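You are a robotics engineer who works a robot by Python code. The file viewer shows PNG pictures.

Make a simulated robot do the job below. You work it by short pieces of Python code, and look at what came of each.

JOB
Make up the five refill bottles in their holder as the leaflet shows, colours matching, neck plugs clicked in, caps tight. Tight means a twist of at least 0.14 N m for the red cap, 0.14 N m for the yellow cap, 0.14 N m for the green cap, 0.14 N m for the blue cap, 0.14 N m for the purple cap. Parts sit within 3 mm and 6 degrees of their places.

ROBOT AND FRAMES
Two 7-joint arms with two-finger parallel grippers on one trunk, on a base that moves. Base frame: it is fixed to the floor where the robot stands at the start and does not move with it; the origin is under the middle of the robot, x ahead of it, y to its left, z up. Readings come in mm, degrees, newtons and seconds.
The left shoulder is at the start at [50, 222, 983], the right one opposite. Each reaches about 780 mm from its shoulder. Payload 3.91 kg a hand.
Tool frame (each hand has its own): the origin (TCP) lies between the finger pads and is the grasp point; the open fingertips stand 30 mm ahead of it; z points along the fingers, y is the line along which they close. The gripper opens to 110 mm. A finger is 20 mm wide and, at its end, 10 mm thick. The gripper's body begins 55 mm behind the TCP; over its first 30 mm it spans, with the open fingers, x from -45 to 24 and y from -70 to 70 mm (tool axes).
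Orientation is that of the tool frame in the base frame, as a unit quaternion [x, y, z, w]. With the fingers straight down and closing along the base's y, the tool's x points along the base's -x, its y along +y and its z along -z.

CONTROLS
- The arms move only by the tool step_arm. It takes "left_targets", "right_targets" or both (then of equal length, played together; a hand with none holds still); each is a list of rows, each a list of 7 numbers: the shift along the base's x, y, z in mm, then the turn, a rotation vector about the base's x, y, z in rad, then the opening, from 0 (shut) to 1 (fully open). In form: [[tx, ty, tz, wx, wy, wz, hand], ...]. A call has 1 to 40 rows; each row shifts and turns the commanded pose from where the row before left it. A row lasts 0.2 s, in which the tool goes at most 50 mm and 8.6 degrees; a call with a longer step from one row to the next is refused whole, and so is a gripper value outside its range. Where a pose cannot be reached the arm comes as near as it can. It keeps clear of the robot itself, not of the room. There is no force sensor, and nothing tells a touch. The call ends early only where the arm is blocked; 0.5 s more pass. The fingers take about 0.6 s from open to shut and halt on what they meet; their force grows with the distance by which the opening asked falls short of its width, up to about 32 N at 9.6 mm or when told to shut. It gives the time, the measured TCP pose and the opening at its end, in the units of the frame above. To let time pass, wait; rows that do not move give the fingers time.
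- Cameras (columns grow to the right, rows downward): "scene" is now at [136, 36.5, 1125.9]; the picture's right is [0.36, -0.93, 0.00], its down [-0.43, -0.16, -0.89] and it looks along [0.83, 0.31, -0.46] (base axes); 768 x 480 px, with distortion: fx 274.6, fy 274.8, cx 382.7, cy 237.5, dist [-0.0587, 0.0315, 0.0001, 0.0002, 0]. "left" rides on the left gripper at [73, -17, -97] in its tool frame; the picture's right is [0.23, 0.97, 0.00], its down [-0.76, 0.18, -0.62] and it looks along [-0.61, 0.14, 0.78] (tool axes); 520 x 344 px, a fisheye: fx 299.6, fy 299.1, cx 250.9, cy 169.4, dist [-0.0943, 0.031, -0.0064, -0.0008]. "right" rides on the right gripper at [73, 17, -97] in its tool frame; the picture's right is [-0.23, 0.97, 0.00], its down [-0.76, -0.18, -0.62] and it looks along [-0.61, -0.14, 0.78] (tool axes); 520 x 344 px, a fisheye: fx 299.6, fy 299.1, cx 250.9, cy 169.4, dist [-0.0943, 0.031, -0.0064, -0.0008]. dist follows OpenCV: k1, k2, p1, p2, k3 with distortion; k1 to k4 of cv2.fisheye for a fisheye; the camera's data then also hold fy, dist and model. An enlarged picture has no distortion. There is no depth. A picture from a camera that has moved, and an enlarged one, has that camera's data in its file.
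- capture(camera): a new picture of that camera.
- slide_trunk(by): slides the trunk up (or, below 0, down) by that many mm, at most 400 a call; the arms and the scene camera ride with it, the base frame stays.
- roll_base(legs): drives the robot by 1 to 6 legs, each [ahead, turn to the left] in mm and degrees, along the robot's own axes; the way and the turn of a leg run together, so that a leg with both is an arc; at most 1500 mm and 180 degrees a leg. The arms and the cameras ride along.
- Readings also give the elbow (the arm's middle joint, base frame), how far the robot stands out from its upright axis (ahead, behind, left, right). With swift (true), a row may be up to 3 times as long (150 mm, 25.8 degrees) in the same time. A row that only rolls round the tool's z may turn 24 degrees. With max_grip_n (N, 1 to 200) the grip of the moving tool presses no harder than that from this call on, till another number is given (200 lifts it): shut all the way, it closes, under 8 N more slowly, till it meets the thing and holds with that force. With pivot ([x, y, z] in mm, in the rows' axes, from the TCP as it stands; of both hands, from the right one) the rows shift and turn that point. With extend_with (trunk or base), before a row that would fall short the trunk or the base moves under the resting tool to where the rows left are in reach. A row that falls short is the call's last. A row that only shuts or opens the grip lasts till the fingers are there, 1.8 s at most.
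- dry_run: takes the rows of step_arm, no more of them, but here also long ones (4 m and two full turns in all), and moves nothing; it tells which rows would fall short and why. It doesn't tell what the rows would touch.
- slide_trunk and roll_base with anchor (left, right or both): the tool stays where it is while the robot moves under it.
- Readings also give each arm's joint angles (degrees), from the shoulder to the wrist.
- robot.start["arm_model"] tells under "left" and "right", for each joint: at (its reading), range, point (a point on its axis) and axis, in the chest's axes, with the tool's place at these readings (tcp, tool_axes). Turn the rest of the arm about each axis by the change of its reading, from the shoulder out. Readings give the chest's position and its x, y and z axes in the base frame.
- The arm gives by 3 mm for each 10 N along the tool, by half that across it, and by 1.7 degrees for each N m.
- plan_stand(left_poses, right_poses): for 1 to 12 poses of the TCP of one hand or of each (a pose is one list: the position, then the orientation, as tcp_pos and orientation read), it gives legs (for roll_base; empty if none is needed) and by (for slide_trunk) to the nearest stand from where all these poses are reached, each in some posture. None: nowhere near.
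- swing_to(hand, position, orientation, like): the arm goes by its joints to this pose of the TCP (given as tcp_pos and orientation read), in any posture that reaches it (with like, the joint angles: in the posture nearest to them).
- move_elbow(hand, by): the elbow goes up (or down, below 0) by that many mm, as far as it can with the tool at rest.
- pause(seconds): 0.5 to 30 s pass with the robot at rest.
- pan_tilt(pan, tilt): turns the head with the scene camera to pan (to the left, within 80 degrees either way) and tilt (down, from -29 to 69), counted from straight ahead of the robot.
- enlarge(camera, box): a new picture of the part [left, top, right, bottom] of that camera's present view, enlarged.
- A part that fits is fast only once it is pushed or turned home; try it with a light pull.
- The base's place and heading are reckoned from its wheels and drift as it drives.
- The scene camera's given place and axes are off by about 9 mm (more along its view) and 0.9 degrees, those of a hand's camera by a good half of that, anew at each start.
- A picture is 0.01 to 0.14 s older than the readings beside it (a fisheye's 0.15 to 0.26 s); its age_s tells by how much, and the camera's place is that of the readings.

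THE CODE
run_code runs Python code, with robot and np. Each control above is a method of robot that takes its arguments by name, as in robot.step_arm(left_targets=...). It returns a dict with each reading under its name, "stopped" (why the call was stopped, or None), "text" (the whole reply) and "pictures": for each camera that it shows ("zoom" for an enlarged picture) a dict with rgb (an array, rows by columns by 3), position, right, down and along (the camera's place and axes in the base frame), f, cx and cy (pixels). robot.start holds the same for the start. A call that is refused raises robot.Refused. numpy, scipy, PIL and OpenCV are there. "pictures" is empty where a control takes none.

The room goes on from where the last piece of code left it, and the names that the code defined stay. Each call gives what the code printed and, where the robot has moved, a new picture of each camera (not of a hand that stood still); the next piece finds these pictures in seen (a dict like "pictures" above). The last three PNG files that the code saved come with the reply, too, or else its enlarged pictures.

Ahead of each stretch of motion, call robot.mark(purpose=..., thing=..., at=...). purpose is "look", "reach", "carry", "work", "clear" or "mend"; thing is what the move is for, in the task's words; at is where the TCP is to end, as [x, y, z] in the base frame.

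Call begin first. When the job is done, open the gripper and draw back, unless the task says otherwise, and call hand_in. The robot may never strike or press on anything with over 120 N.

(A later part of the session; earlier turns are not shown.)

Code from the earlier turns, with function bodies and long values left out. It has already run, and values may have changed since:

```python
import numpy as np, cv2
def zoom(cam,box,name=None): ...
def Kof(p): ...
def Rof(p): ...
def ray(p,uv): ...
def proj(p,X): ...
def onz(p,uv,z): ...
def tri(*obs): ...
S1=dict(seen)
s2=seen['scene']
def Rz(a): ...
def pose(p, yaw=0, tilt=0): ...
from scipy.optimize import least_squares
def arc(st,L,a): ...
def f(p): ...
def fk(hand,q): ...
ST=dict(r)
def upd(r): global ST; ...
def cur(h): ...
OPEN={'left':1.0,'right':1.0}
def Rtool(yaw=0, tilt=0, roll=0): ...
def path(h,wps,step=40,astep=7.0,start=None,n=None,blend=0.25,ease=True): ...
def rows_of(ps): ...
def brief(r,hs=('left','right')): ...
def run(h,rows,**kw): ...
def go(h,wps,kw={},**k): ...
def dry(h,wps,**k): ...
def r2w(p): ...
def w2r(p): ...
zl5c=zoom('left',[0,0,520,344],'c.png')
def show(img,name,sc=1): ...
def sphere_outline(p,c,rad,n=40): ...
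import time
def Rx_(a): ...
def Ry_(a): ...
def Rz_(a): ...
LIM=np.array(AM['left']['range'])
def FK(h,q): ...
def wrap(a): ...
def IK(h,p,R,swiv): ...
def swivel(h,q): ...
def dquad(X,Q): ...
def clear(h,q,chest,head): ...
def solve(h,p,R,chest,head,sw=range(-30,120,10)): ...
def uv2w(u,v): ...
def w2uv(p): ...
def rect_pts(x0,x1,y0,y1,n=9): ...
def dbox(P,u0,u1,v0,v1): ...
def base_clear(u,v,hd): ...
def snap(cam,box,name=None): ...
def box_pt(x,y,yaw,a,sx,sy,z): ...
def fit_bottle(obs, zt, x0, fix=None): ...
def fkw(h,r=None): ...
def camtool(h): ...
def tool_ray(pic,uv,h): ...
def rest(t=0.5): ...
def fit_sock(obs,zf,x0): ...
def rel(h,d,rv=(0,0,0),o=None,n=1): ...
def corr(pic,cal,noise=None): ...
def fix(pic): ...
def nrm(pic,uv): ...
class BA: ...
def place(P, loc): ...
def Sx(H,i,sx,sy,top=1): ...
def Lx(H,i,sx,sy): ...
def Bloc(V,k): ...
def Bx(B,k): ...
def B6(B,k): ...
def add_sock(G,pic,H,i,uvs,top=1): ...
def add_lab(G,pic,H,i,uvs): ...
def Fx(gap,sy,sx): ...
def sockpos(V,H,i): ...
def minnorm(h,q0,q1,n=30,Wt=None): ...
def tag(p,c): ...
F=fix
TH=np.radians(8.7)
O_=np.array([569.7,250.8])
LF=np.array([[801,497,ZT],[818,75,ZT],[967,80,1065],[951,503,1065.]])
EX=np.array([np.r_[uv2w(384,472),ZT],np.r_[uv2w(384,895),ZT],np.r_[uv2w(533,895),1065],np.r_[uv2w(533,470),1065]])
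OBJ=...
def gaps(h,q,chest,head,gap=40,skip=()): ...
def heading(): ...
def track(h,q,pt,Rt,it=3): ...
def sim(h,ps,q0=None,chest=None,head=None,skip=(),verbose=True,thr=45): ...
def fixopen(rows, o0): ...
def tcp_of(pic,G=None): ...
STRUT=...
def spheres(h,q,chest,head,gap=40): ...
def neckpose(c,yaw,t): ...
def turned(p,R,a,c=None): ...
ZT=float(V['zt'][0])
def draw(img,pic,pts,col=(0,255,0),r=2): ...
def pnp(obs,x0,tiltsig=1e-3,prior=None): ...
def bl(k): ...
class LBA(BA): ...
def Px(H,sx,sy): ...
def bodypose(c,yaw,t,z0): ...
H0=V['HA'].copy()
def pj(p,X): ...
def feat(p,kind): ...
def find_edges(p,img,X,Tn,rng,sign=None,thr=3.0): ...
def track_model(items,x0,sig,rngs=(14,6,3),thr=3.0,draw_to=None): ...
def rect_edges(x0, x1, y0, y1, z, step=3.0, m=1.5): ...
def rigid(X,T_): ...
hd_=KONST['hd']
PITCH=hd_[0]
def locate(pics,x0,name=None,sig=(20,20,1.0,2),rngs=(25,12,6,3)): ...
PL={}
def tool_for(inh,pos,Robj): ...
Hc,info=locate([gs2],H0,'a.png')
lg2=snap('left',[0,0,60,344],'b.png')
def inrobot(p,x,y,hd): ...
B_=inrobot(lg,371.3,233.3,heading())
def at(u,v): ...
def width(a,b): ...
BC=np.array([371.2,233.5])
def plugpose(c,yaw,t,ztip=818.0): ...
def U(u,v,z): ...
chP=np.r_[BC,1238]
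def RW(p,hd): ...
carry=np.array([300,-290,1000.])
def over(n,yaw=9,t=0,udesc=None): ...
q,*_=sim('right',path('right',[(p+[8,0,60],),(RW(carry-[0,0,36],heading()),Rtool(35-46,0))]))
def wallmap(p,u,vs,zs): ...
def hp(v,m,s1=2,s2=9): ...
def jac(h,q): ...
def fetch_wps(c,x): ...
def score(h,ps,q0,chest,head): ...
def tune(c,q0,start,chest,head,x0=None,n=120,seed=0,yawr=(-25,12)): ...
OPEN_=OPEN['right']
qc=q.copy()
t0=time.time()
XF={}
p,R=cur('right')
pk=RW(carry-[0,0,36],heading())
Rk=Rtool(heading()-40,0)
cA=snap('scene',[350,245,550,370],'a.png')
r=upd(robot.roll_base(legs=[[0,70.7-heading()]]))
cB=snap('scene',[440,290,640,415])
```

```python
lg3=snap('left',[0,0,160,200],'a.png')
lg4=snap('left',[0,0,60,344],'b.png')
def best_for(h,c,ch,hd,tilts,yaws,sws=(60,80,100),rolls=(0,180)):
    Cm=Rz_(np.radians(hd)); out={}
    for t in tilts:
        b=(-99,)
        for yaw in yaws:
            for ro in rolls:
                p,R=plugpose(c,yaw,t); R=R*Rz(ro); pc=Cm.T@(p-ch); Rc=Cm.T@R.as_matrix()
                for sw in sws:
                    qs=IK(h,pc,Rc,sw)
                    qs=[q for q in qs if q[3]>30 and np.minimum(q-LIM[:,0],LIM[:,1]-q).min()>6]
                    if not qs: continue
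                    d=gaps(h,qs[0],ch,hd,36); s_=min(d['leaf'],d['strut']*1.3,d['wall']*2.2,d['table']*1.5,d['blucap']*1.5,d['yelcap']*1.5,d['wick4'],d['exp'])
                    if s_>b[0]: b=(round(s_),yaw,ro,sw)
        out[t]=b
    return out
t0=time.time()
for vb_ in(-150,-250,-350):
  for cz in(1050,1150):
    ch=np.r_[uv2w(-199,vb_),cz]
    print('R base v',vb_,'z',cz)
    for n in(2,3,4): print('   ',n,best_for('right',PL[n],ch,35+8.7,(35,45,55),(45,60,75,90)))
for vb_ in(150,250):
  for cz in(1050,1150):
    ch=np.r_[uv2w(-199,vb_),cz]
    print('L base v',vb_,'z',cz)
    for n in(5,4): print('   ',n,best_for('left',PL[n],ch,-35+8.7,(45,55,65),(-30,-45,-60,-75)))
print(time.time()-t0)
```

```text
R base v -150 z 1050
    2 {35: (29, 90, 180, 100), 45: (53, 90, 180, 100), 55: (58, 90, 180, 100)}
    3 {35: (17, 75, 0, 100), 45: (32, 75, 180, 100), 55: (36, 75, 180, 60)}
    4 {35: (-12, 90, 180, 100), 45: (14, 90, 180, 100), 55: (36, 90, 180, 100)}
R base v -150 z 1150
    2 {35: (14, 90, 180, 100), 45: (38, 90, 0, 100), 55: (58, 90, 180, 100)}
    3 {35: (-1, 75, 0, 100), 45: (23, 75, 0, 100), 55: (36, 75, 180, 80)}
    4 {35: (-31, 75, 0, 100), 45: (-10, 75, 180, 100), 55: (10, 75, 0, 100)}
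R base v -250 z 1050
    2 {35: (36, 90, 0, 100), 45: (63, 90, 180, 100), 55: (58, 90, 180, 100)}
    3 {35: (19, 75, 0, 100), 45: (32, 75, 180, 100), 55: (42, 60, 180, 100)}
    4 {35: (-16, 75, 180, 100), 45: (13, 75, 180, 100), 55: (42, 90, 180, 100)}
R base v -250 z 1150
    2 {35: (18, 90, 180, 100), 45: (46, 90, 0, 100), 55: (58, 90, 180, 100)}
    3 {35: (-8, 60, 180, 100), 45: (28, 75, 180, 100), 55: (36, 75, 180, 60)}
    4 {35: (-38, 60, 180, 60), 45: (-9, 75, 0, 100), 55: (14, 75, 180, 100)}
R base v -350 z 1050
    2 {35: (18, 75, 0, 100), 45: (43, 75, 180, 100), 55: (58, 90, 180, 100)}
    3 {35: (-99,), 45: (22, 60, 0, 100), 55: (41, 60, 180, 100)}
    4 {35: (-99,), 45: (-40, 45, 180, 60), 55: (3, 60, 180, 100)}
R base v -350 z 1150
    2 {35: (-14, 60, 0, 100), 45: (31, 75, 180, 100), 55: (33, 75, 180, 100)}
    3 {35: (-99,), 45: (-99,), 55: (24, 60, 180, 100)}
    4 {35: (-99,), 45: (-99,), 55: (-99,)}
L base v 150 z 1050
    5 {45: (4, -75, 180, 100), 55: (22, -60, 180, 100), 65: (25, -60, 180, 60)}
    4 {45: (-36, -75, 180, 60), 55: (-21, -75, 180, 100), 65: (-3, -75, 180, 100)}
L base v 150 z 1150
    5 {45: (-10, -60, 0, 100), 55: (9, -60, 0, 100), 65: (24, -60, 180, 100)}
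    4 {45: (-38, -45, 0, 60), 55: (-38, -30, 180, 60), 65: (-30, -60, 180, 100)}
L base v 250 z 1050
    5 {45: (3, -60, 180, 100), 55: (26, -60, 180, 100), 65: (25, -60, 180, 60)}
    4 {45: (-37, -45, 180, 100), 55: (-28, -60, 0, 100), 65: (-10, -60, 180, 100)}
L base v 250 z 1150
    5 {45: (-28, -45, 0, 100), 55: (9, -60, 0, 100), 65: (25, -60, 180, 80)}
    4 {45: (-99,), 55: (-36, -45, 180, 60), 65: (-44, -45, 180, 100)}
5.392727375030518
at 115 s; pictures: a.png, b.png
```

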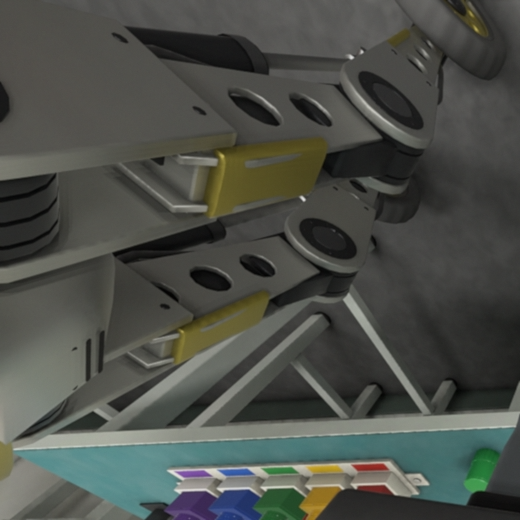

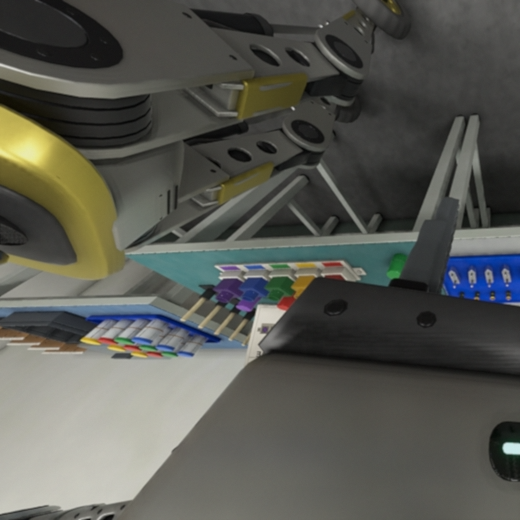

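```python
def floormap(pics,name):
    us=np.arange(700,-1400,-4.); vs=np.arange(900,-1700,-4.); Uu,Vv=np.meshgrid(us,vs,indexing='ij')
    X=np.c_[(O_+Uu.reshape(-1,1)*[np.cos(TH),np.sin(TH)]+Vv.reshape(-1,1)*[-np.sin(TH),np.cos(TH)]),np.zeros(Uu.size)]
    out=[]
    for p in pics:
        q=F(p); uv=pj(q,X).astype(np.float32); d=X-q['position']; ok=(d@q['along'])/np.linalg.norm(d,axis=1)>0.42
        uv[~ok]=-10
        im=cv2.remap(p['rgb'],uv[:,0].reshape(Uu.shape),uv[:,1].reshape(Uu.shape),cv2.INTER_LINEAR)
        for u in range(500,-1400,-250): cv2.line(im,(0,int((700-u)/4)),(im.shape[1],int((700-u)/4)),(255,255,0),1); cv2.putText(im,str(u),(2,int((700-u)/4)-2),0,0.4,(255,255,0))
        for v in range(750,-1700,-250): cv2.line(im,(int((900-v)/4),0),(int((900-v)/4),im.shape[0]),(255,255,0),1); cv2.putText(im,str(v),(int((900-v)/4)+2,12),0,0.4,(255,255,0))
        out.append(im)
    show(np.hstack(out),name)
floormap([s2,tag(zl5c,'left')],'a.png'); floormap([tag(S1['right'],'right'),tag(lg2,'left')],'b.png')
```

```text
at 115 s; pictures: a.png, b.png
```

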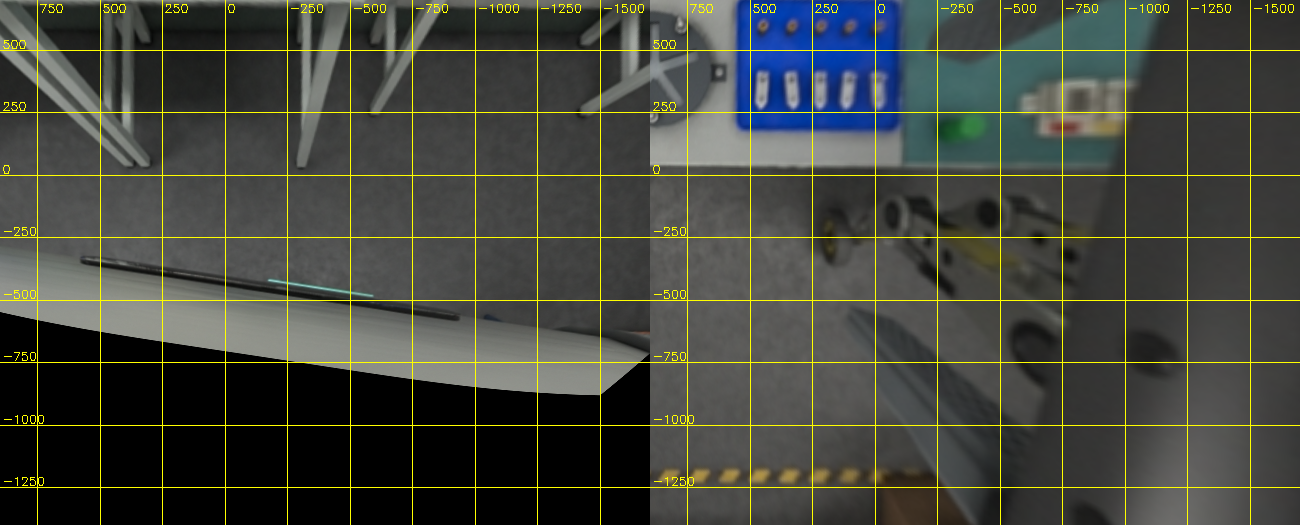

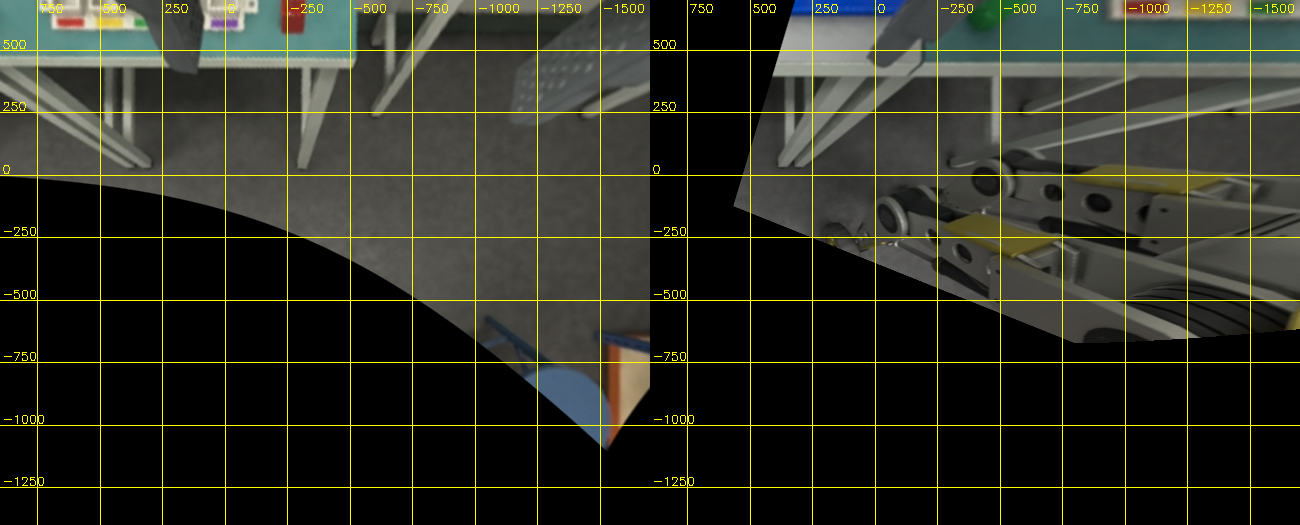

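```python
HIP=rect_pts(-130,60,-180,180,25); BOX=rect_pts(-130,115,-180,180,25); WHL=np.vstack([rect_pts(-110,100,150,218,15),rect_pts(-110,100,-218,-150,15)]); REAR=rect_pts(-293,0,-170,170,15); KNEE=rect_pts(0,185,-165,165,25)
TOPS=[(0,582,-337,2000),(205,575,-1480,-533)]; LEGS=[(18,560,-323,-285),(18,560,293,380),(225,560,-612,-568)]
def base_margin(u,v,hd):
    M=Rz_(np.radians(hd))[:2,:2]; f=lambda P,B: min(dbox(P@M.T+[u,v],*b) for b in B)
    return dict(hip=f(HIP,TOPS)-50,box=f(BOX,TOPS)-10,whl=f(WHL,TOPS)-5,rear=f(REAR,TOPS)-30,leg=min(f(WHL,LEGS),f(KNEE,LEGS))-45)
print(base_margin(-199,13,37),base_margin(-199,13,-29.6))
cands=[]
for hd in(60,70,80,90,100,110):
  for u in range(-120,21,20):
    vs=[v for v in range(-420,-700,-10) if min(base_margin(u,v,hd).values())>=0]
    if vs:
        sh=np.array([u,vs[0]])+Rz_(np.radians(hd))[:2,:2]@[50,-222]; cands.append((np.linalg.norm(sh-[534,33]),u,vs[0],hd,np.round(sh)))
cands.sort(key=lambda a:a[0])
for c in cands[:8]: print(c)
for c in cands[:1]+[(0,-50,-560,90,0)]:
  for cz in(1080,1160,1236):
    ch=np.r_[uv2w(c[1],c[2]),cz]; print(c[1:4],cz)
    for n in(5,4,3): print('   ',n,best_for('right',PL[n],ch,c[3]+8.7,(15,25,35,45),(60,75,90,105)))
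```

```text
{'hip': np.float64(-7.244834770206268), 'box': np.float64(-11.169787822807365), 'whl': np.float64(-17.05922605187581), 'rear': np.float64(66.69144606415179), 'leg': np.float64(105.5908123622529)} {'hip': np.float64(7.920768244525277), 'box': np.float64(0.09854712173824964), 'whl': np.float64(-0.6288198658842532), 'rear': np.float64(85.02988268068073), 'leg': np.float64(87.7245141194359)}
(np.float64(647.1112732753155), -40, -560, 90, array([ 182., -510.]))
(np.float64(650.6485665344817), -60, -580, 100, array([ 150., -492.]))
(np.float64(658.2043755551919), -60, -560, 90, array([ 162., -510.]))
(np.float64(659.4527981069331), -120, -560, 110, array([  72., -437.]))
(np.float64(662.650556961934), -80, -580, 100, array([ 130., -492.]))
(np.float64(667.7451886352574), -100, -590, 110, array([  92., -467.]))
(np.float64(669.1280266025833), -40, -550, 80, array([ 187., -539.]))
(np.float64(669.711131757566), -80, -560, 90, array([ 142., -510.]))
(-40, -560, 90) 1080
    5 {15: (-99,), 25: (22, 75, 0, 100), 35: (42, 60, 0, 100), 45: (49, 75, 180, 100)}
    4 {15: (51, 60, 0, 100), 25: (52, 75, 0, 80), 35: (59, 75, 180, 100), 45: (69, 75, 180, 100)}
    3 {15: (8, 60, 0, 80), 25: (31, 60, 0, 100), 35: (39, 60, 0, 60), 45: (43, 60, 180, 60)}
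(-40, -560, 90) 1160
    5 {15: (-99,), 25: (-99,), 35: (35, 75, 0, 100), 45: (49, 75, 180, 100)}
    4 {15: (43, 60, 0, 60), 25: (52, 75, 0, 60), 35: (59, 75, 180, 100), 45: (69, 75, 180, 100)}
    3 {15: (8, 60, 0, 60), 25: (31, 60, 0, 100), 35: (39, 60, 0, 60), 45: (43, 60, 180, 60)}
(-40, -560, 90) 1236
    5 {15: (-99,), 25: (-99,), 35: (-99,), 45: (23, 75, 0, 80)}
    4 {15: (37, 75, 0, 60), 25: (50, 75, 0, 60), 35: (50, 75, 180, 80), 45: (57, 75, 180, 100)}
    3 {15: (8, 60, 0, 60), 25: (31, 60, 0, 100), 35: (39, 60, 0, 60), 45: (43, 60, 180, 60)}
(-50, -560, 90) 1080
    5 {15: (-99,), 25: (12, 75, 0, 100), 35: (36, 60, 180, 100), 45: (49, 75, 180, 100)}
    4 {15: (44, 60, 0, 100), 25: (52, 75, 0, 80), 35: (59, 75, 180, 100), 45: (69, 75, 180, 100)}
    3 {15: (8, 60, 0, 80), 25: (31, 60, 0, 100), 35: (39, 60, 0, 60), 45: (43, 60, 180, 60)}
(-50, -560, 90) 1160
    5 {15: (-99,), 25: (-99,), 35: (27, 75, 0, 100), 45: (47, 75, 0, 100)}
    4 {15: (37, 75, 0, 60), 25: (52, 75, 0, 80), 35: (59, 75, 180, 100), 45: (67, 75, 180, 100)}
    3 {15: (8, 60, 0, 60), 25: (31, 60, 0, 100), 35: (39, 60, 0, 60), 45: (43, 60, 180, 60)}
(-50, -560, 90) 1236
    5 {15: (-99,), 25: (-99,), 35: (-99,), 45: (15, 75, 0, 100)}
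    4 {15: (26, 60, 0, 60), 25: (45, 75, 0, 60), 35: (46, 75, 180, 80), 45: (54, 75, 180, 100)}
    3 {15: (8, 60, 0, 60), 25: (31, 60, 0, 100), 35: (39, 60, 0, 60), 45: (43, 60, 180, 60)}
at 115 s; pictures: none, as the robot has not moved
```

```python
def base_uv(): 
    c=ST['chest position']; return np.r_[w2uv(c),heading()-8.7]
def check_legs(legs,st=None,verbose=True):
    s=base_uv() if st is None else np.array(st,float); worst={}
    for i,(Lg,a) in enumerate(legs):
        for t in np.linspace(0,1,15)[1:]:
            e=arc(s,Lg*t,a*t); m=base_margin(*e)
            M=Rz_(np.radians(e[2]))[:2,:2]; m['stool']=(np.linalg.norm(np.vstack([REAR,WHL])@M.T+e[:2]-[-740,-1000],axis=1)).min()-260
            for k,v in m.items():
                if (i>0 or t>0.4) and v<worst.get(k,(1e9,))[0]: worst[k]=(round(v),i)
        s=e
        if verbose: print('  ',np.round(s))
    print(worst); return s
def f(x):
    s=base_uv()
    for Lg,a in [(-110,-10),(0,-113),(x[0],0),(x[1],110),(60,66)]: s=arc(s,Lg,a)
    return s[:2]-[-45,-655]
x=least_squares(f,[480,260]).x
legs=[[-110,-10],[0,-113],[float(x[0]),0],[float(x[1]),110],[60,66]]; print(legs)
check_legs(legs+[[95,0]])
for n in range(1,6):
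    ch=np.r_[uv2w(-45,-560),1130]; print(n,best_for('right',PL[n],ch,98.7,(20,30,40),(45,60,75,90),rolls=(180,),sws=(70,85,100)))
```

```text
[[-110, -10], [0, -113], [549.2017632399132, 0], [246.98330853041125, 110], [60, 66]]
   [-292.  -45.   27.]
   [-292.  -45.  -86.]
   [-256. -593.  -86.]
   [ -76. -702.   24.]
   [ -45. -655.   90.]
   [ -45. -560.   90.]
{'hip': (12, 4), 'box': (33, 4), 'whl': (9, 4), 'rear': (50, 5), 'leg': (-7, 4), 'stool': (63, 3)}
1 {20: (29, 90, 180, 100), 30: (50, 60, 180, 70), 40: (74, 75, 180, 70)}
2 {20: (63, 90, 180, 70), 30: (68, 90, 180, 100), 40: (65, 90, 180, 100)}
3 {20: (-20, 90, 180, 70), 30: (5, 45, 180, 70), 40: (40, 60, 180, 100)}
4 {20: (27, 90, 180, 100), 30: (46, 75, 180, 100), 40: (67, 75, 180, 100)}
5 {20: (-99,), 30: (16, 75, 180, 100), 40: (41, 75, 180, 100)}
at 115 s; pictures: none, as the robot has not moved
```

```python
def f(x):
    s=base_uv()
    for Lg,a in [(-110,-10),(0,-113),(x[0],0),(x[1],100),(60,60)]: s=arc(s,Lg,a)
    return s[:2]-[-64,-685]
x=least_squares(f,[480,260]).x
legs=[[-110,-10],[0,-113],[float(x[0]),0],[float(x[1]),100],[60,60]]; print(legs)
check_legs(legs+[[128,16]])
robot.mark(purpose='reach',thing='neck plugs',at=list(map(float,U(248,-260,1000))))
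r=upd(robot.roll_base(legs=legs)); print(r['robot x, y, heading'],r['stopped']); rest(); print(base_uv())
```

```text
[[-110, -10], [0, -113], [571.1639651259169, 0], [211.15171647402536, 100], [60, 60]]
   [-292.  -45.   27.]
   [-292.  -45.  -86.]
   [-255. -615.  -86.]
   [-105. -725.   14.]
   [ -64. -685.   74.]
   [ -46. -559.   90.]
{'hip': (18, 5), 'box': (34, 0), 'whl': (20, 5), 'rear': (51, 5), 'leg': (0, 5), 'stool': (51, 3)}
[621.5, -446.9, 82.3] None
[ -57.84 -696.67   73.39]
at 131 s; pictures: scene, right, left
```

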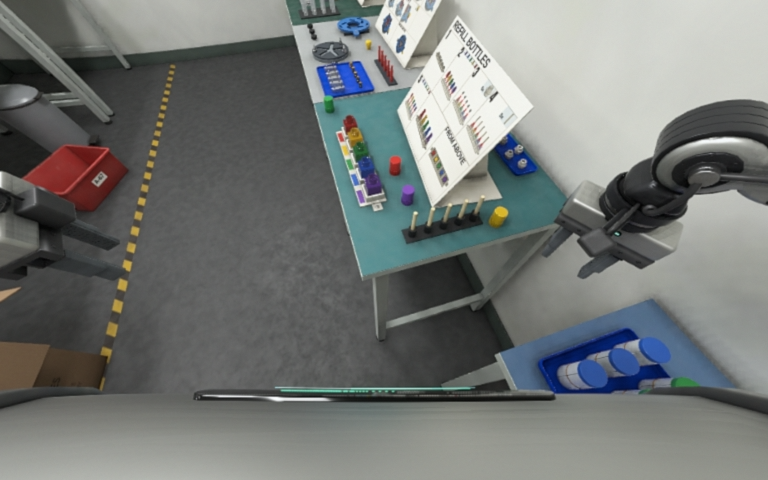

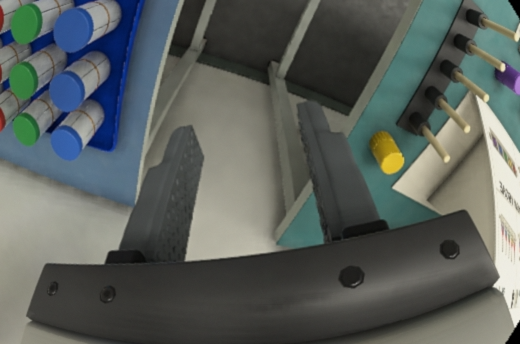

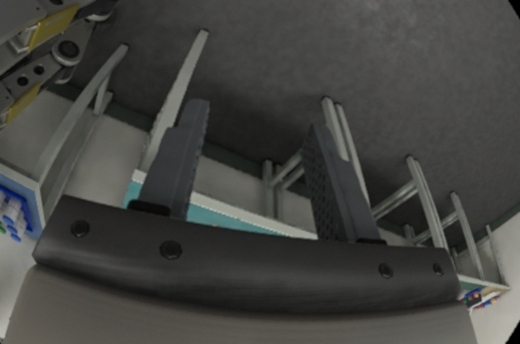

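```python
dA=snap('scene',[290,105,460,215]); Hn,info=locate([dA],Hc,'a.png',rngs=(30,16,8,4,3)); print(Hn,info,H0)
dB=snap('scene',[345,200,585,400],'b.png')
fs=F(tag(dict(seen['scene']),'scene'))
for n,uv in dict(FR=(362,276),BR=(566,199),blueFL=(500,352),blueBL=(651,298)).items(): print(n,w2uv(onz(fs,uv,ZT)))
```

```text
[655.67 256.07 806.69   8.87] n=180 inl=180 rms=0.31 [654.2  264.83 807.16   8.47]
FR [   2.33 -346.31]
BR [ 572.46 -287.16]
blueFL [ 213.53 -572.92]
blueBL [ 575.95 -571.33]
at 131 s; pictures: a.png, b.png
```

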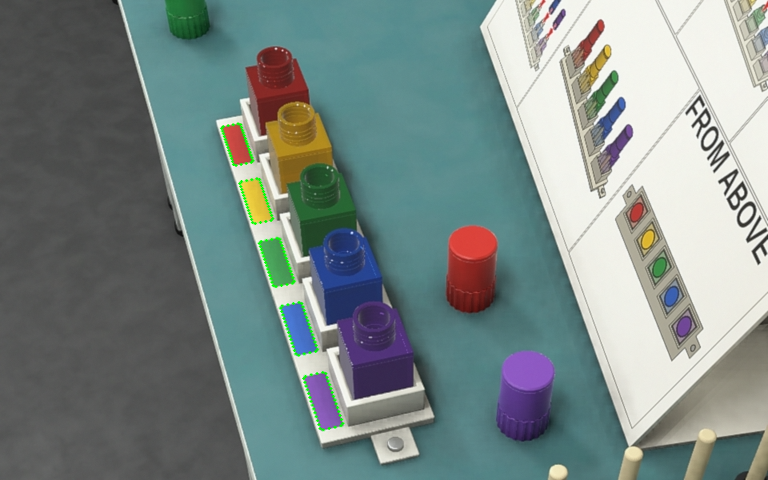

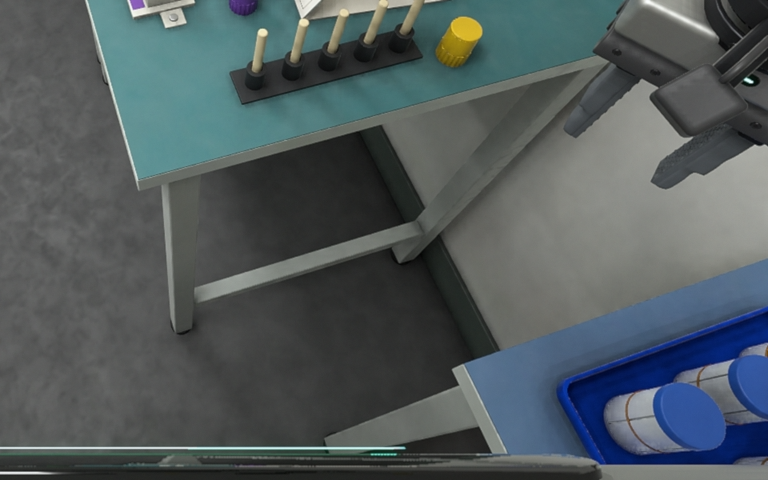

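```python
Href=H0.copy()
def remap(Hnew):
    global LF,EX,STRUT,O_,TH,Href,Hc
    a=Hnew[3]-Href[3]; R=Rz_(np.radians(a))
    f=lambda X: (np.array(X,float)-np.r_[Href[:2],0])@R.T+np.r_[Hnew[:2],0]
    LF=f(LF); EX=f(EX); STRUT=f(STRUT); O_=f(np.r_[O_,0])[:2]; TH+=np.radians(a)
    for k in OBJ: OBJ[k][:2]=list(f([OBJ[k][0],OBJ[k][1],0])[:2])
    for k in PL: PL[k]=f(PL[k])
    Href=Hnew.copy(); Hc=Hnew.copy()
def base_uv(): return np.r_[w2uv(ST['chest position']),heading()-np.degrees(TH)]
remap(Hn); s=base_uv(); print(s)
TOPS[1]=(208,575,-1480,-550)
print('leg',w2uv(onz(F(dB),(182,328),0)),w2uv(onz(F(dB),(335,447),0)),'corner',w2uv(onz(F(dB),(137,181),ZT)))
def f(x): return arc(arc(s,x[0],x[1]),0,0)[:2]-[-44,-556]
x=least_squares(f,[130,16]).x; print(x)
legs=[[float(x[0]),90-s[2]]]; e=check_legs(legs)
for t in(0.5,0.75,1):
    b=arc(s,legs[0][0]*t,legs[0][1]*t)
    for cz in(1236,1130): d=gaps('right',ST['right_joint angles'],np.r_[uv2w(*b[:2]),cz],b[2]+np.degrees(TH),47); print(t,cz,{k:round(v) for k,v in d.items() if v<70})
```

```text
[ -62.78 -686.76   72.99]
leg [  46.71 -314.41] [ 255.49 -597.01] corner [  -0.76 -338.  ]
[132.63  17.68]
   [ -43. -556.   90.]
{'hip': (18, 0), 'box': (51, 0), 'whl': (21, 0), 'rear': (51, 0), 'leg': (-2, 0), 'stool': (226, 0)}
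0.5 1236 {'wall': 56}
0.5 1130 {'wall': 56, 'wick2': 62, 'wick3': 51, 'wick4': 60}
0.75 1236 {'wall': 57}
0.75 1130 {'leaf': 50, 'wall': 57, 'yelcap': 52, 'wick1': 45, 'wick2': 8, 'wick3': 1, 'wick4': 35}
1 1236 {'leaf': 54, 'wall': 64}
1 1130 {'leaf': 24, 'wall': 64, 'purcap': 67, 'yelcap': 62, 'wick0': 66, 'wick1': 34, 'wick2': 15, 'wick3': -11, 'wick4': 8}
at 131 s; pictures: none, as the robot has not moved
```

```python
r=upd(robot.roll_base(legs=legs)); print(r['robot x, y, heading'],r['stopped']); rest()
dA=snap('scene',[365,125,535,235]); Hn,info=locate([dA],Hc,'a.png',rngs=(30,16,8,4,3)); print(Hn,info); remap(Hn); print(base_uv()); brief(ST)
```

```text
[625.4, -398.8, 88.3] stopped in leg 1: the robot was blocked (the scanner: something stands in the base's way); the commanded pose is now the measured one
[655.22 257.11 806.63   8.91] n=180 inl=180 rms=0.31
[ -50.65 -641.94   79.08]
left [232.1, -97.5, 1021.1] [-0.285, 0.955, 0.029, 0.083] gap 49.4 q [63.6, 104.7, -73.9, 126.2, 95.0, -70.0, -34.1] elb [106.9, -382.7, 1266.4]
right [921.3, -108.2, 1000.1] [-0.41, 0.912, -0.002, 0.001] gap 47.3 q [98.1, 79.4, -109.7, 134.5, -97.2, 80.8, -84.6] elb [1138.4, -295.0, 1239.4]
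t 135.3 chest [622.8, -399.4, 1236.4] stopped None
at 135 s; pictures: scene, right, left, a.png
```

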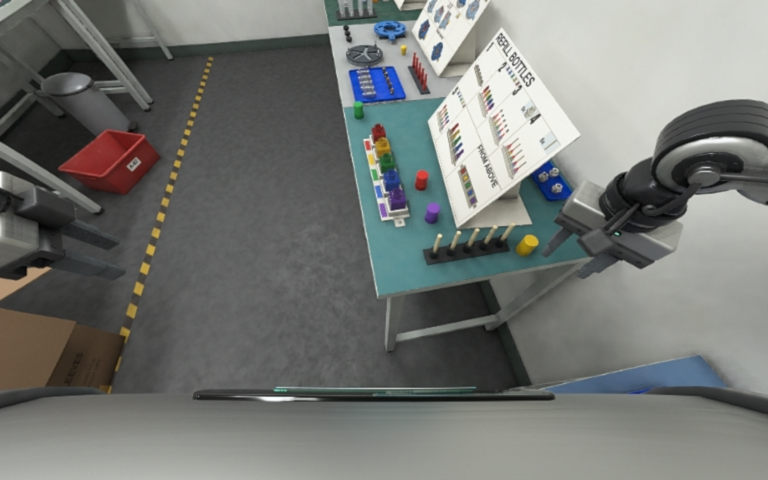

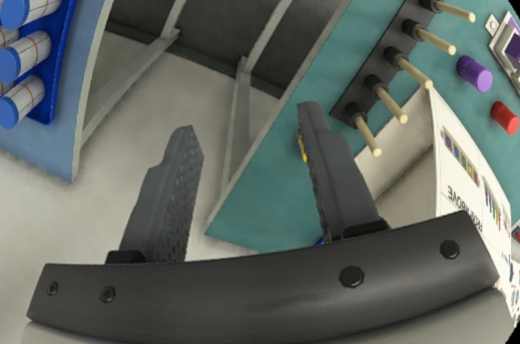

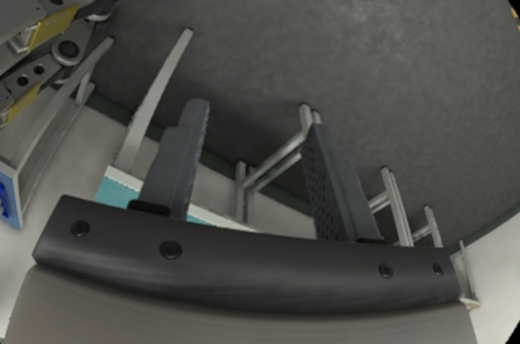

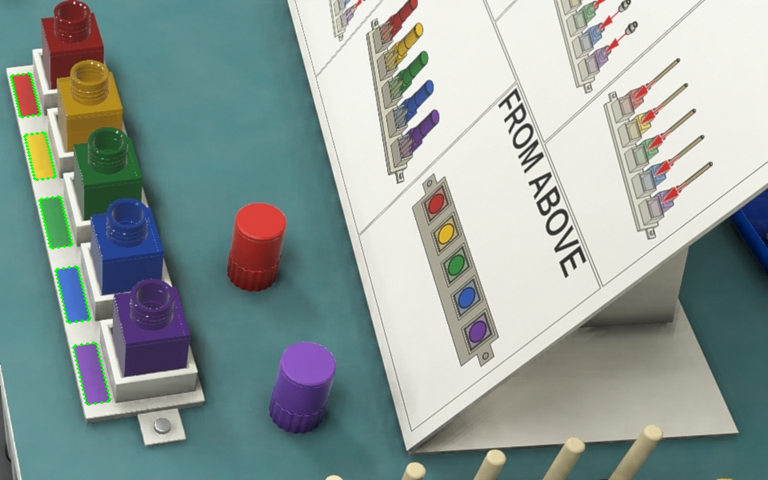

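```python
C_=inrobot(lg3,371.4,233.5,45.9); d=ray(C_,(387,98)); print('knee@1236',C_['position']+d*(159-C_['position'][1])/d[1])
d=ray(B_,(373,148)); print('knee@1202',B_['position']+d*(159-B_['position'][1])/d[1])
lg5=snap('left',[0,0,160,200],'a.png'); D_=inrobot(lg5,*ST['chest position'][:2],heading())
d=ray(C_,(233,137)); print('plate corner',C_['position']+d*(176-C_['position'][1])/d[1])
```

```text
knee@1236 [ 52.52 159.   469.07]
knee@1202 [ 96.18 159.   461.47]
plate corner [ 54.73 176.   739.72]
at 135 s; pictures: a.png
```

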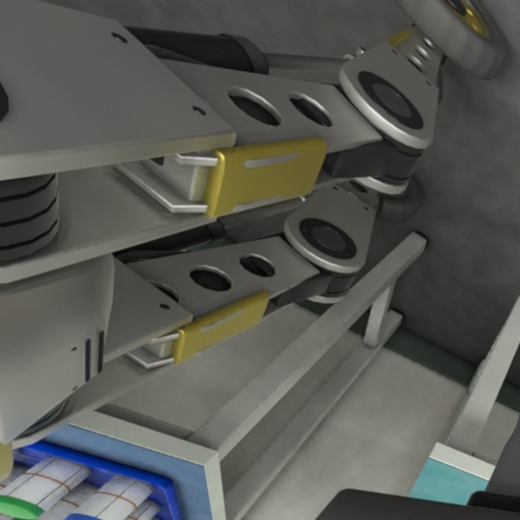

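```python
def kneefront(cz): return np.sqrt(164**2+((713**2-(713-(1202-cz))**2)/4))-68+55
HIP=rect_pts(-135,56,-178,178,30); WH=np.vstack([rect_pts(-110,100,160,216,15),rect_pts(-110,100,-216,-160,15)])
GL=[(22,62,-328,-288),(22,560,-320,-290)]; BL_=[(228,270,-612,-570)]; GLL=[(18,60,293,380)]
def margins(u,v,hd,cz=1236):
    M=Rz_(np.radians(hd))[:2,:2]; f=lambda P,B: min(dbox(P@M.T+[u,v],*b) for b in B)
    kf=kneefront(cz); KN=np.vstack([rect_pts(0,kf,75,165,12),rect_pts(0,kf,-165,-75,12)])
    return dict(hip=f(HIP,TOPS),whl=f(WH,GL+BL_+GLL),knee=f(KN,GL[:1]+BL_+GLL),rear=f(REAR,TOPS))
print(margins(-199,13,37),margins(*base_uv()),[round(kneefront(z)) for z in(1236,1202,1160,1130)])
s=base_uv(); out=[]
for h in(90,96,102,108):
  for Lg in(70,90,110,130,150):
    e=arc([s[0],s[1],h],Lg,0); mm=min(min(margins(*arc([s[0],s[1],h],Lg*t,0)).values()) for t in(0.3,0.6,1))
    if mm<53: continue
    for cz in(1236,1200,1170,1140):
        if margins(*e,cz)['knee']<28: continue
        b=best_for('right',PL[5],np.r_[uv2w(*e[:2]),cz],h+np.degrees(TH),(35,42),(60,68,76),rolls=(180,),sws=(75,95))
        print(h,Lg,np.round(e),round(mm),cz,b)
```

```text
{'hip': np.float64(47.15333731628701), 'whl': np.float64(157.39080254155553), 'knee': np.float64(208.4422345603777), 'rear': np.float64(96.69144606415179)} {'hip': np.float64(73.26272493346252), 'whl': np.float64(47.61399870322887), 'knee': np.float64(96.32131003678536), 'rear': np.float64(91.7286699461537)} [107, 151, 191, 213]
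90 70 [ -51. -572.   90.] 63 1236 {35: (-99,), 42: (-99,)}
90 70 [ -51. -572.   90.] 63 1200 {35: (-99,), 42: (19, 76, 180, 95)}
90 70 [ -51. -572.   90.] 63 1170 {35: (13, 76, 180, 95), 42: (32, 76, 180, 95)}
90 70 [ -51. -572.   90.] 63 1140 {35: (26, 76, 180, 95), 42: (42, 76, 180, 95)}
90 90 [ -51. -552.   90.] 63 1236 {35: (2, 68, 180, 75), 42: (17, 76, 180, 75)}
90 90 [ -51. -552.   90.] 63 1200 {35: (20, 76, 180, 75), 42: (30, 76, 180, 95)}
90 90 [ -51. -552.   90.] 63 1170 {35: (28, 76, 180, 75), 42: (41, 76, 180, 95)}
90 110 [ -51. -532.   90.] 63 1236 {35: (24, 76, 180, 75), 42: (28, 76, 180, 75)}
90 110 [ -51. -532.   90.] 63 1200 {35: (28, 76, 180, 95), 42: (38, 76, 180, 95)}
90 130 [ -51. -512.   90.] 63 1236 {35: (28, 76, 180, 75), 42: (36, 76, 180, 75)}
90 130 [ -51. -512.   90.] 63 1200 {35: (33, 68, 180, 75), 42: (44, 76, 180, 75)}
90 150 [ -51. -492.   90.] 57 1236 {35: (33, 68, 180, 75), 42: (42, 76, 180, 75)}
96 70 [ -58. -572.   96.] 61 1236 {35: (-99,), 42: (6, 76, 180, 75)}
96 70 [ -58. -572.   96.] 61 1200 {35: (8, 76, 180, 75), 42: (21, 76, 180, 95)}
96 70 [ -58. -572.   96.] 61 1170 {35: (17, 76, 180, 75), 42: (32, 76, 180, 95)}
96 90 [ -60. -552.   96.] 62 1236 {35: (11, 76, 180, 75), 42: (17, 76, 180, 75)}
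96 90 [ -60. -552.   96.] 62 1200 {35: (20, 76, 180, 75), 42: (27, 76, 180, 95)}
96 90 [ -60. -552.   96.] 62 1170 {35: (27, 76, 180, 75), 42: (37, 76, 180, 95)}
96 110 [ -62. -533.   96.] 62 1236 {35: (22, 76, 180, 75), 42: (24, 76, 180, 75)}
96 110 [ -62. -533.   96.] 62 1200 {35: (28, 76, 180, 75), 42: (32, 76, 180, 75)}
96 130 [ -64. -513.   96.] 63 1236 {35: (28, 76, 180, 75), 42: (29, 76, 180, 75)}
at 135 s; pictures: none, as the robot has not moved
```

```python
print([{k:round(v) for k,v in margins(s[0],s[1],h).items()} for h in(81,84,88,91)],margins(*arc([s[0],s[1],91],135,0)))
r=upd(robot.roll_base(legs=[[0,91-s[2]],[135,0]])); print(r['robot x, y, heading'],r['stopped']); rest()
c=proj(F(tag(dict(robot.capture(camera='scene')['pictures']['scene']),'scene')),place(Hc,[-20,0,0])); print(c)
dA=snap('scene',[c[0]-110,c[1]-75,c[0]+110,c[1]+63]); Hn,info=locate([dA],Hc,'a.png',rngs=(30,16,8,4,3)); print(Hn,info); remap(Hn); print(base_uv()); brief(ST)
```

```text
[{'hip': 74, 'whl': 50, 'knee': 99, 'rear': 91}, {'hip': 76, 'whl': 54, 'knee': 105, 'rear': 90}, {'hip': 79, 'whl': 60, 'knee': 111, 'rear': 89}, {'hip': 78, 'whl': 63, 'knee': 114, 'rear': 84}] {'hip': np.float64(80.67616591602686), 'whl': np.float64(63.129165678505686), 'knee': np.float64(69.59531211623812), 'rear': np.float64(85.91746726018721)}
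[614.8, -366.5, 100.1] stopped in leg 2: the robot was blocked (the scanner: something stands in the base's way); the commanded pose is now the measured one
[429.19 186.27]
[656.07 257.39 806.2    8.81] n=180 inl=180 rms=0.35
[ -51.06 -610.82   90.9 ]
left [173.9, -150.6, 1021.1] [-0.381, 0.921, 0.036, 0.079] gap 49.4 q [63.6, 104.7, -73.9, 126.2, 95.0, -70.0, -34.1] elb [112.7, -454.7, 1267.6]
right [850.4, -21.7, 1000.4] [-0.5, 0.866, -0.001, 0.001] gap 47.3 q [98.0, 79.4, -109.6, 134.5, -97.2, 80.8, -84.6] elb [1098.7, -157.2, 1237.7]
t 139.5 chest [617.2, -368.4, 1236.0] stopped None
at 140 s; pictures: scene, right, left, a.png
```

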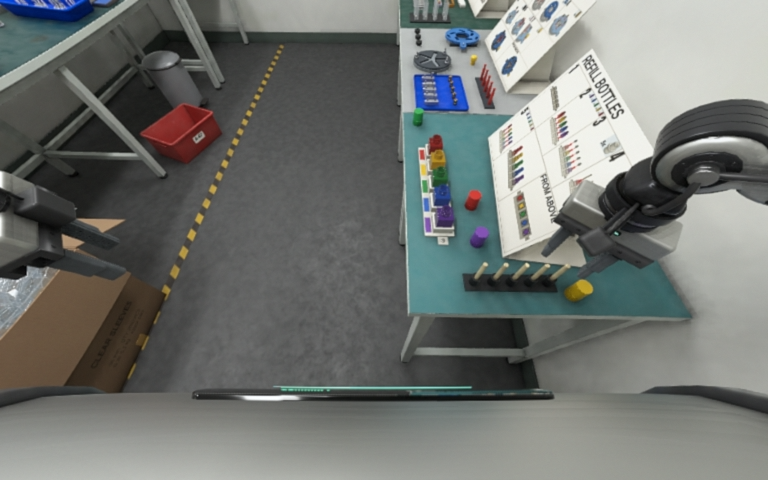

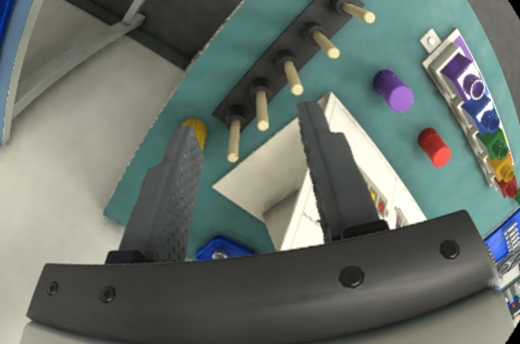

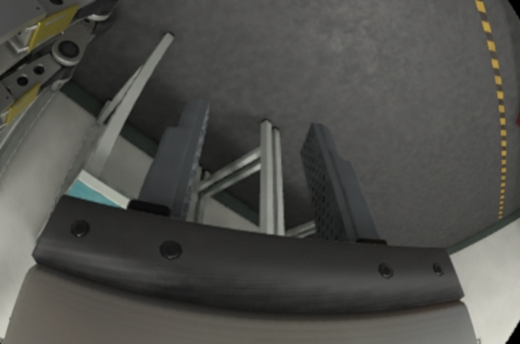

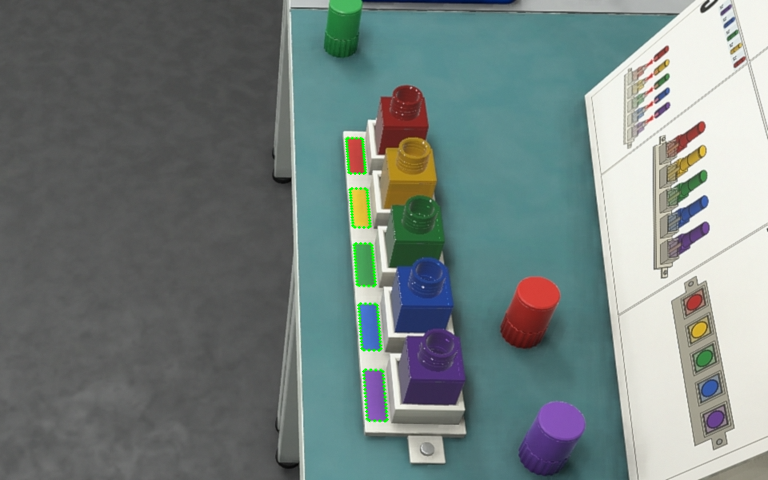

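```python
s=base_uv(); BC=np.array(ST['chest position'][:2]); hd=heading()
for cz in(1236,1180,1140,1100):
    print(cz,'knee gap',round(margins(*s,cz)['knee']))
    for n in(5,4,3,2,1): print('   ',n,best_for('right',PL[n],np.r_[BC,cz],hd,(25,33,40,47,54),(52,60,68,76,84,92),rolls=(180,),sws=(70,85,100)))
```

```text
1236 knee gap 114
    5 {25: (-99,), 33: (-99,), 40: (-99,), 47: (-99,), 54: (-99,)}
    4 {25: (-99,), 33: (38, 84, 180, 85), 40: (51, 84, 180, 100), 47: (58, 84, 180, 85), 54: (63, 84, 180, 100)}
    3 {25: (-9, 84, 180, 100), 33: (16, 52, 180, 100), 40: (40, 60, 180, 100), 47: (44, 60, 180, 70), 54: (46, 60, 180, 100)}
    2 {25: (64, 92, 180, 70), 33: (67, 92, 180, 100), 40: (67, 92, 180, 100), 47: (65, 92, 180, 70), 54: (62, 92, 180, 70)}
    1 {25: (40, 84, 180, 100), 33: (58, 68, 180, 100), 40: (73, 76, 180, 100), 47: (77, 76, 180, 70), 54: (64, 76, 180, 70)}
1180 knee gap 108
    5 {25: (-99,), 33: (-99,), 40: (-99,), 47: (6, 68, 180, 100), 54: (36, 76, 180, 100)}
    4 {25: (35, 84, 180, 85), 33: (46, 84, 180, 100), 40: (54, 76, 180, 100), 47: (63, 76, 180, 100), 54: (64, 76, 180, 85)}
    3 {25: (-9, 84, 180, 100), 33: (16, 52, 180, 100), 40: (46, 52, 180, 100), 47: (46, 52, 180, 100), 54: (46, 60, 180, 100)}
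    2 {25: (64, 92, 180, 70), 33: (67, 92, 180, 100), 40: (67, 92, 180, 100), 47: (65, 92, 180, 70), 54: (62, 92, 180, 70)}
    1 {25: (40, 84, 180, 100), 33: (58, 68, 180, 100), 40: (73, 76, 180, 100), 47: (77, 76, 180, 70), 54: (64, 76, 180, 70)}
1140 knee gap 75
    5 {25: (-99,), 33: (-99,), 40: (-99,), 47: (37, 76, 180, 100), 54: (52, 76, 180, 100)}
    4 {25: (39, 84, 180, 70), 33: (53, 76, 180, 100), 40: (61, 76, 180, 100), 47: (69, 76, 180, 100), 54: (64, 76, 180, 70)}
    3 {25: (-9, 84, 180, 100), 33: (16, 52, 180, 100), 40: (47, 52, 180, 85), 47: (46, 52, 180, 85), 54: (46, 60, 180, 100)}
    2 {25: (67, 84, 180, 100), 33: (67, 92, 180, 100), 40: (67, 92, 180, 100), 47: (65, 92, 180, 70), 54: (62, 92, 180, 70)}
    1 {25: (40, 84, 180, 100), 33: (58, 68, 180, 100), 40: (73, 76, 180, 100), 47: (77, 76, 180, 70), 54: (64, 76, 180, 70)}
1100 knee gap 48
    5 {25: (-99,), 33: (-99,), 40: (31, 76, 180, 100), 47: (50, 76, 180, 100), 54: (52, 76, 180, 100)}
    4 {25: (39, 84, 180, 70), 33: (54, 76, 180, 85), 40: (67, 76, 180, 100), 47: (72, 76, 180, 100), 54: (64, 76, 180, 70)}
    3 {25: (-9, 84, 180, 100), 33: (16, 52, 180, 100), 40: (47, 52, 180, 85), 47: (46, 52, 180, 85), 54: (46, 60, 180, 100)}
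    2 {25: (70, 84, 180, 100), 33: (67, 92, 180, 100), 40: (67, 92, 180, 100), 47: (65, 92, 180, 70), 54: (62, 92, 180, 70)}
    1 {25: (40, 84, 180, 100), 33: (58, 68, 180, 100), 40: (73, 76, 180, 100), 47: (77, 76, 180, 70), 54: (64, 76, 180, 70)}
at 140 s; pictures: none, as the robot has not moved
```

```python
CZ=1112; TILT=45
def apexpose(c,head,z,t=TILT,back=0.0):
    """fingers lean toward heading 'head', camera on top; lowest fingertip corner at c (minus back) and height z"""
    R=Rtool(head-180,-t); d=np.array([np.cos(np.radians(head)),np.sin(np.radians(head)),0])
    return np.r_[c[:2],z]-d*back-R.apply([-10,0,30]),R
def Rh(head,t=TILT): return Rtool(head-180,-t)
OPEN_=OPEN['right']; OPEN['right']=0.33
w0=[(U(390,-330,1040),Rtool(-20,-10)),(U(495,-265,1085),Rh(76))]
q,*_=sim('right',path('right',w0))
pg,Rg=apexpose(PL[5],76,817.5); print(pg,w2uv(pg))
st=(w0[-1][0]-[0,0,1236-CZ],w0[-1][1]); ch=np.r_[BC,CZ]
w1=[(pg+[-8,-60,75],),(pg+[0,0,38],),(pg,)]
q,*_=sim('right',path('right',w1,start=st),q0=q,chest=ch)
for head in(100,110):
  gp,Rp=apexpose(sockpos({'H':Hc,'hd':hd_},'H',0),head,871)
  w2=[(pg+[0,-3,35],),(U(510,-110,1000),),(U(460,-170,1120),),(U(330,-140,1120),Rh(88)),(gp+[15,-25,70],Rp),(gp+[0,0,30],),(gp,)]
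  q2,*_=sim('right',path('right',w2,start=(pg,Rg)),q0=q,chest=ch,skip=('sock0',))
  w2=[(pg+[0,-3,35],),(U(500,-200,950),),(U(400,-310,965),Rh(85,10)),(U(240,-280,970),Rh(95,8)),(U(130,-90,960),Rh(100,35)),(gp+[5,-25,50],Rp),(gp+[0,0,30],),(gp,)]
  q2,*_=sim('right',path('right',w2,start=(pg,Rg)),q0=q,chest=ch,skip=('sock0',))
OPEN['right']=OPEN_
```

```text
rows 26 end q [ 113.  120. -107.  122. -120.   59.   31.] swiv 102 margins [57. 26. 38. 10. 44. 28. 88.] err 0.0 {'leaf': (40, 8)}
[1090.19  346.01  845.78] [528.3   20.41]
rows 11 end q [  85.   52. -118.   41.  -82.   23.   21.] swiv 61 margins [ 55.  28.  23.  23.  41.  57. 127.] err 0.0 {'leaf': (22, 10), 'wall': (21, 10)}
rows 25 end q [  92.   15. -114.   51. -111.   39.   55.] swiv 68 margins [ 33.  38.  21.  28.  50.  33. 108.] err 0.0 {'leaf': (23, 0), 'wall': (21, 0), 'sock1': (35, 24)}
rows 29 end q [  89.   16. -108.   51. -115.   42.   54.] swiv 74 margins [ 50.  38.  19.  10.  41.  18. 100.] err 0.0 {'leaf': (-6, 13), 'wall': (21, 0), 'sock1': (35, 28)}
rows 25 end q [  91.   19. -112.   52. -102.   34.   38.] swiv 70 margins [ 33.  42.  21.  29.  50.  33. 116.] err 0.0 {'leaf': (23, 0), 'wall': (21, 0), 'sock1': (32, 24)}
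rows 29 end q [  89.   19. -106.   52. -106.   36.   37.] swiv 75 margins [ 50.  38.  19.  10.  41.  18. 100.] err 0.0 {'leaf': (-6, 13), 'wall': (21, 0), 'sock1': (32, 28)}
at 140 s; pictures: none, as the robot has not moved
```

```python
OPEN_=OPEN['right']; OPEN['right']=0.33
def wp(a): return (U(*a[:3]),Rh(a[3],a[4]))
def merit(q,mg,wo,err):
    mg=mg.copy(); mg[3]+=5
    oth=min(v[0] for k,v in wo.items() if k not in('wall','table') and not k.startswith('sock'))
    return min(oth,wo['wall'][0]*2.2,mg.min()*3.2,48)-err*5
def anneal(f,x,sd,n=150,seed=0):
    rs=np.random.RandomState(seed); x=np.array(x,float); b=f(x)
    for i in range(n):
        y=x+sd*rs.randn(*x.shape)*(rs.rand(*x.shape)<0.35)*(1.3-i/n); s=f(y)
        if s>b: b,x=s,y
    return x,b
pg,Rg=apexpose(PL[5],72,817.5,47)
def two(x,verbose=False):
    w0=[wp(x[0]),wp(x[1])]; ps0=path('right',w0,step=48)
    a=sim('right',ps0,verbose=verbose)
    st=(w0[-1][0]-[0,0,1236-CZ],w0[-1][1]); ps1=path('right',[wp(x[2]),(pg+[0,0,36],Rg),(pg,)],start=st,step=48)
    b=sim('right',ps1,q0=a[0],chest=ch,verbose=verbose)
    return min(merit(*a),merit(*b))-0.25*(len(ps0)+len(ps1))
x,b=anneal(two,[[390,-330,1040,160,10],[495,-265,1085,76,45],[520,-50,920,72,47]],np.array([20,25,20,10,6.]),n=220)
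print(np.round(x),b); two(x,True); XA=x
OPEN['right']=OPEN_
```

```text
[[ 212. -391. 1033.  200.   37.]
 [ 514. -226. 1167.   77.   37.]
 [ 535.  -30.  976.   65.   49.]] 21.465215710818313
rows 27 end q [  94.  104.  -77.  106. -102.   73.   25.] swiv 101 margins [69. 27. 38.  7. 62. 34. 88.] err 0.0 {'leaf': (44, 17), 'wall': (30, 26)}
rows 9 end q [  72.   54.  -89.   44. -113.   31.   34.] swiv 82 margins [ 76.  44.  58.  39.  39.  43. 125.] err 0.0 {'leaf': (31, 7), 'wall': (15, 4)}
at 140 s; pictures: none, as the robot has not moved
```

```python
OPEN_=OPEN['right']; OPEN['right']=0.33
w0=[(U(385,-335,1040),Rtool(-20,-10)),(U(490,-265,1085),Rh(76))]
q0,*_=sim('right',path('right',w0))
st=(w0[-1][0]-[0,0,1236-CZ],w0[-1][1]); Cm=Rz_(np.radians(heading()))
pg,Rg=apexpose(PL[5],73,817.5,46)
def sock(i): return place(Hc,[0,(2-i)*PITCH,0])
for sw in(115,130,140,150):
    qs=IK('right',Cm.T@(st[0]-ch),Cm.T@st[1].as_matrix(),sw)
    if not qs: print(sw,'none'); continue
    q=min(qs,key=lambda a:np.abs(a-q0).sum()); print(sw,np.round(q),'elbow dz',FK('right',q)[3][2]-FK('right',q0)[3][2])
    q,*_=sim('right',path('right',[(pg+[-8,-60,75],Rg),(pg+[0,0,38],),(pg,)],start=st),q0=q,chest=ch)
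    gp,Rp=apexpose(sock(0),105,871,46)
    w2=[(pg+[0,-3,35],),(U(515,-110,1000),),(U(470,-170,1125),),(U(330,-140,1125),Rh(88)),(gp+[15,-25,70],Rp),(gp+[0,0,30],),(gp,)]
    q2,*_=sim('right',path('right',w2,start=(pg,Rg)),q0=q,chest=ch,skip=('sock0',))
OPEN['right']=OPEN_
```

```text
rows 26 end q [ 114.  121. -107.  123. -120.   59.   32.] swiv 102 margins [56. 26. 38. 10. 44. 28. 88.] err 0.0 {'leaf': (43, 7)}
115 [ 133.  125. -117.  123. -123.   69.   25.] elbow dz -53.29542676289231
rows 11 end q [  91.   49. -136.   43.  -78.   18.   32.] swiv 46 margins [ 31.  24.  -3.  22.  37.  46. 114.] err 0.0 {'leaf': (10, 10), 'wall': (22, 9)}
rows 25 end q [  98.   14. -131.   53.  -97.   28.   53.] swiv 51 margins [ -2.  37.  -9.  29.  48.  32. 105.] err 0.0 {'leaf': (11, 0), 'wall': (22, 0), 'sock1': (33, 24)}
130 [ 151.  132. -124.  123. -128.   80.   17.] elbow dz -107.62327440520923
rows 11 end q [ 230.  136. -203.   43. -144.   46.   12.] swiv 134 margins [-61.  11. -56.  22.  20.  36. 137.] err 0.1 {'leaf': (29, 6), 'wall': (22, 9)}
rows 25 end q [ 100.   12. -136.   53.  -93.   25.   54.] swiv 46 margins [-60.  11. -56.  29.  20.  32. 103.] err 0.0 {'leaf': (35, 11), 'wall': (22, 0), 'sock1': (33, 24)}
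140 [ 161.  136. -126.  123. -132.   87.   11.] elbow dz -138.03749205206893
rows 11 end q [ 229.  140. -191.   43. -151.   48.    7.] swiv 144 margins [-59.   7. -44.  22.  13.  29. 150.] err 0.0 {'leaf': (29, 6), 'wall': (22, 9), 'strut': (44, 10)}
rows 25 end q [ 243.  168. -224.   53. -153.   58.   23.] swiv 136 margins [-75. -21. -77.  29.  11.   9. 137.] err 0.0 {'leaf': (25, 19), 'wall': (22, 0), 'wick2': (42, 24), 'sock1': (33, 24)}
150 [  -9.   38.   53.  123. -137.   93.    5.] elbow dz -162.70827592295467
rows 11 end q [  48.   36.   -2.   43. -157.   50.    3.] swiv 154 margins [ 57.  59.  96.  22.   7.  22. 159.] err 0.0 {'leaf': (25, 8), 'wall': (22, 9), 'strut': (40, 10), 'table': (31, 0)}
rows 25 end q [  60.    9.  -35.   53. -158.   60.   19.] swiv 145 margins [ 92.  32. 112.  29.   6.   0. 144.] err 0.0 {'leaf': (29, 0), 'wall': (22, 0), 'strut': (43, 0), 'wick1': (33, 24), 'wick2': (33, 24), 'wick3': (33, 20), 'wick4': (35, 19), 'sock1': (33, 24)}
at 140 s; pictures: none, as the robot has not moved
```

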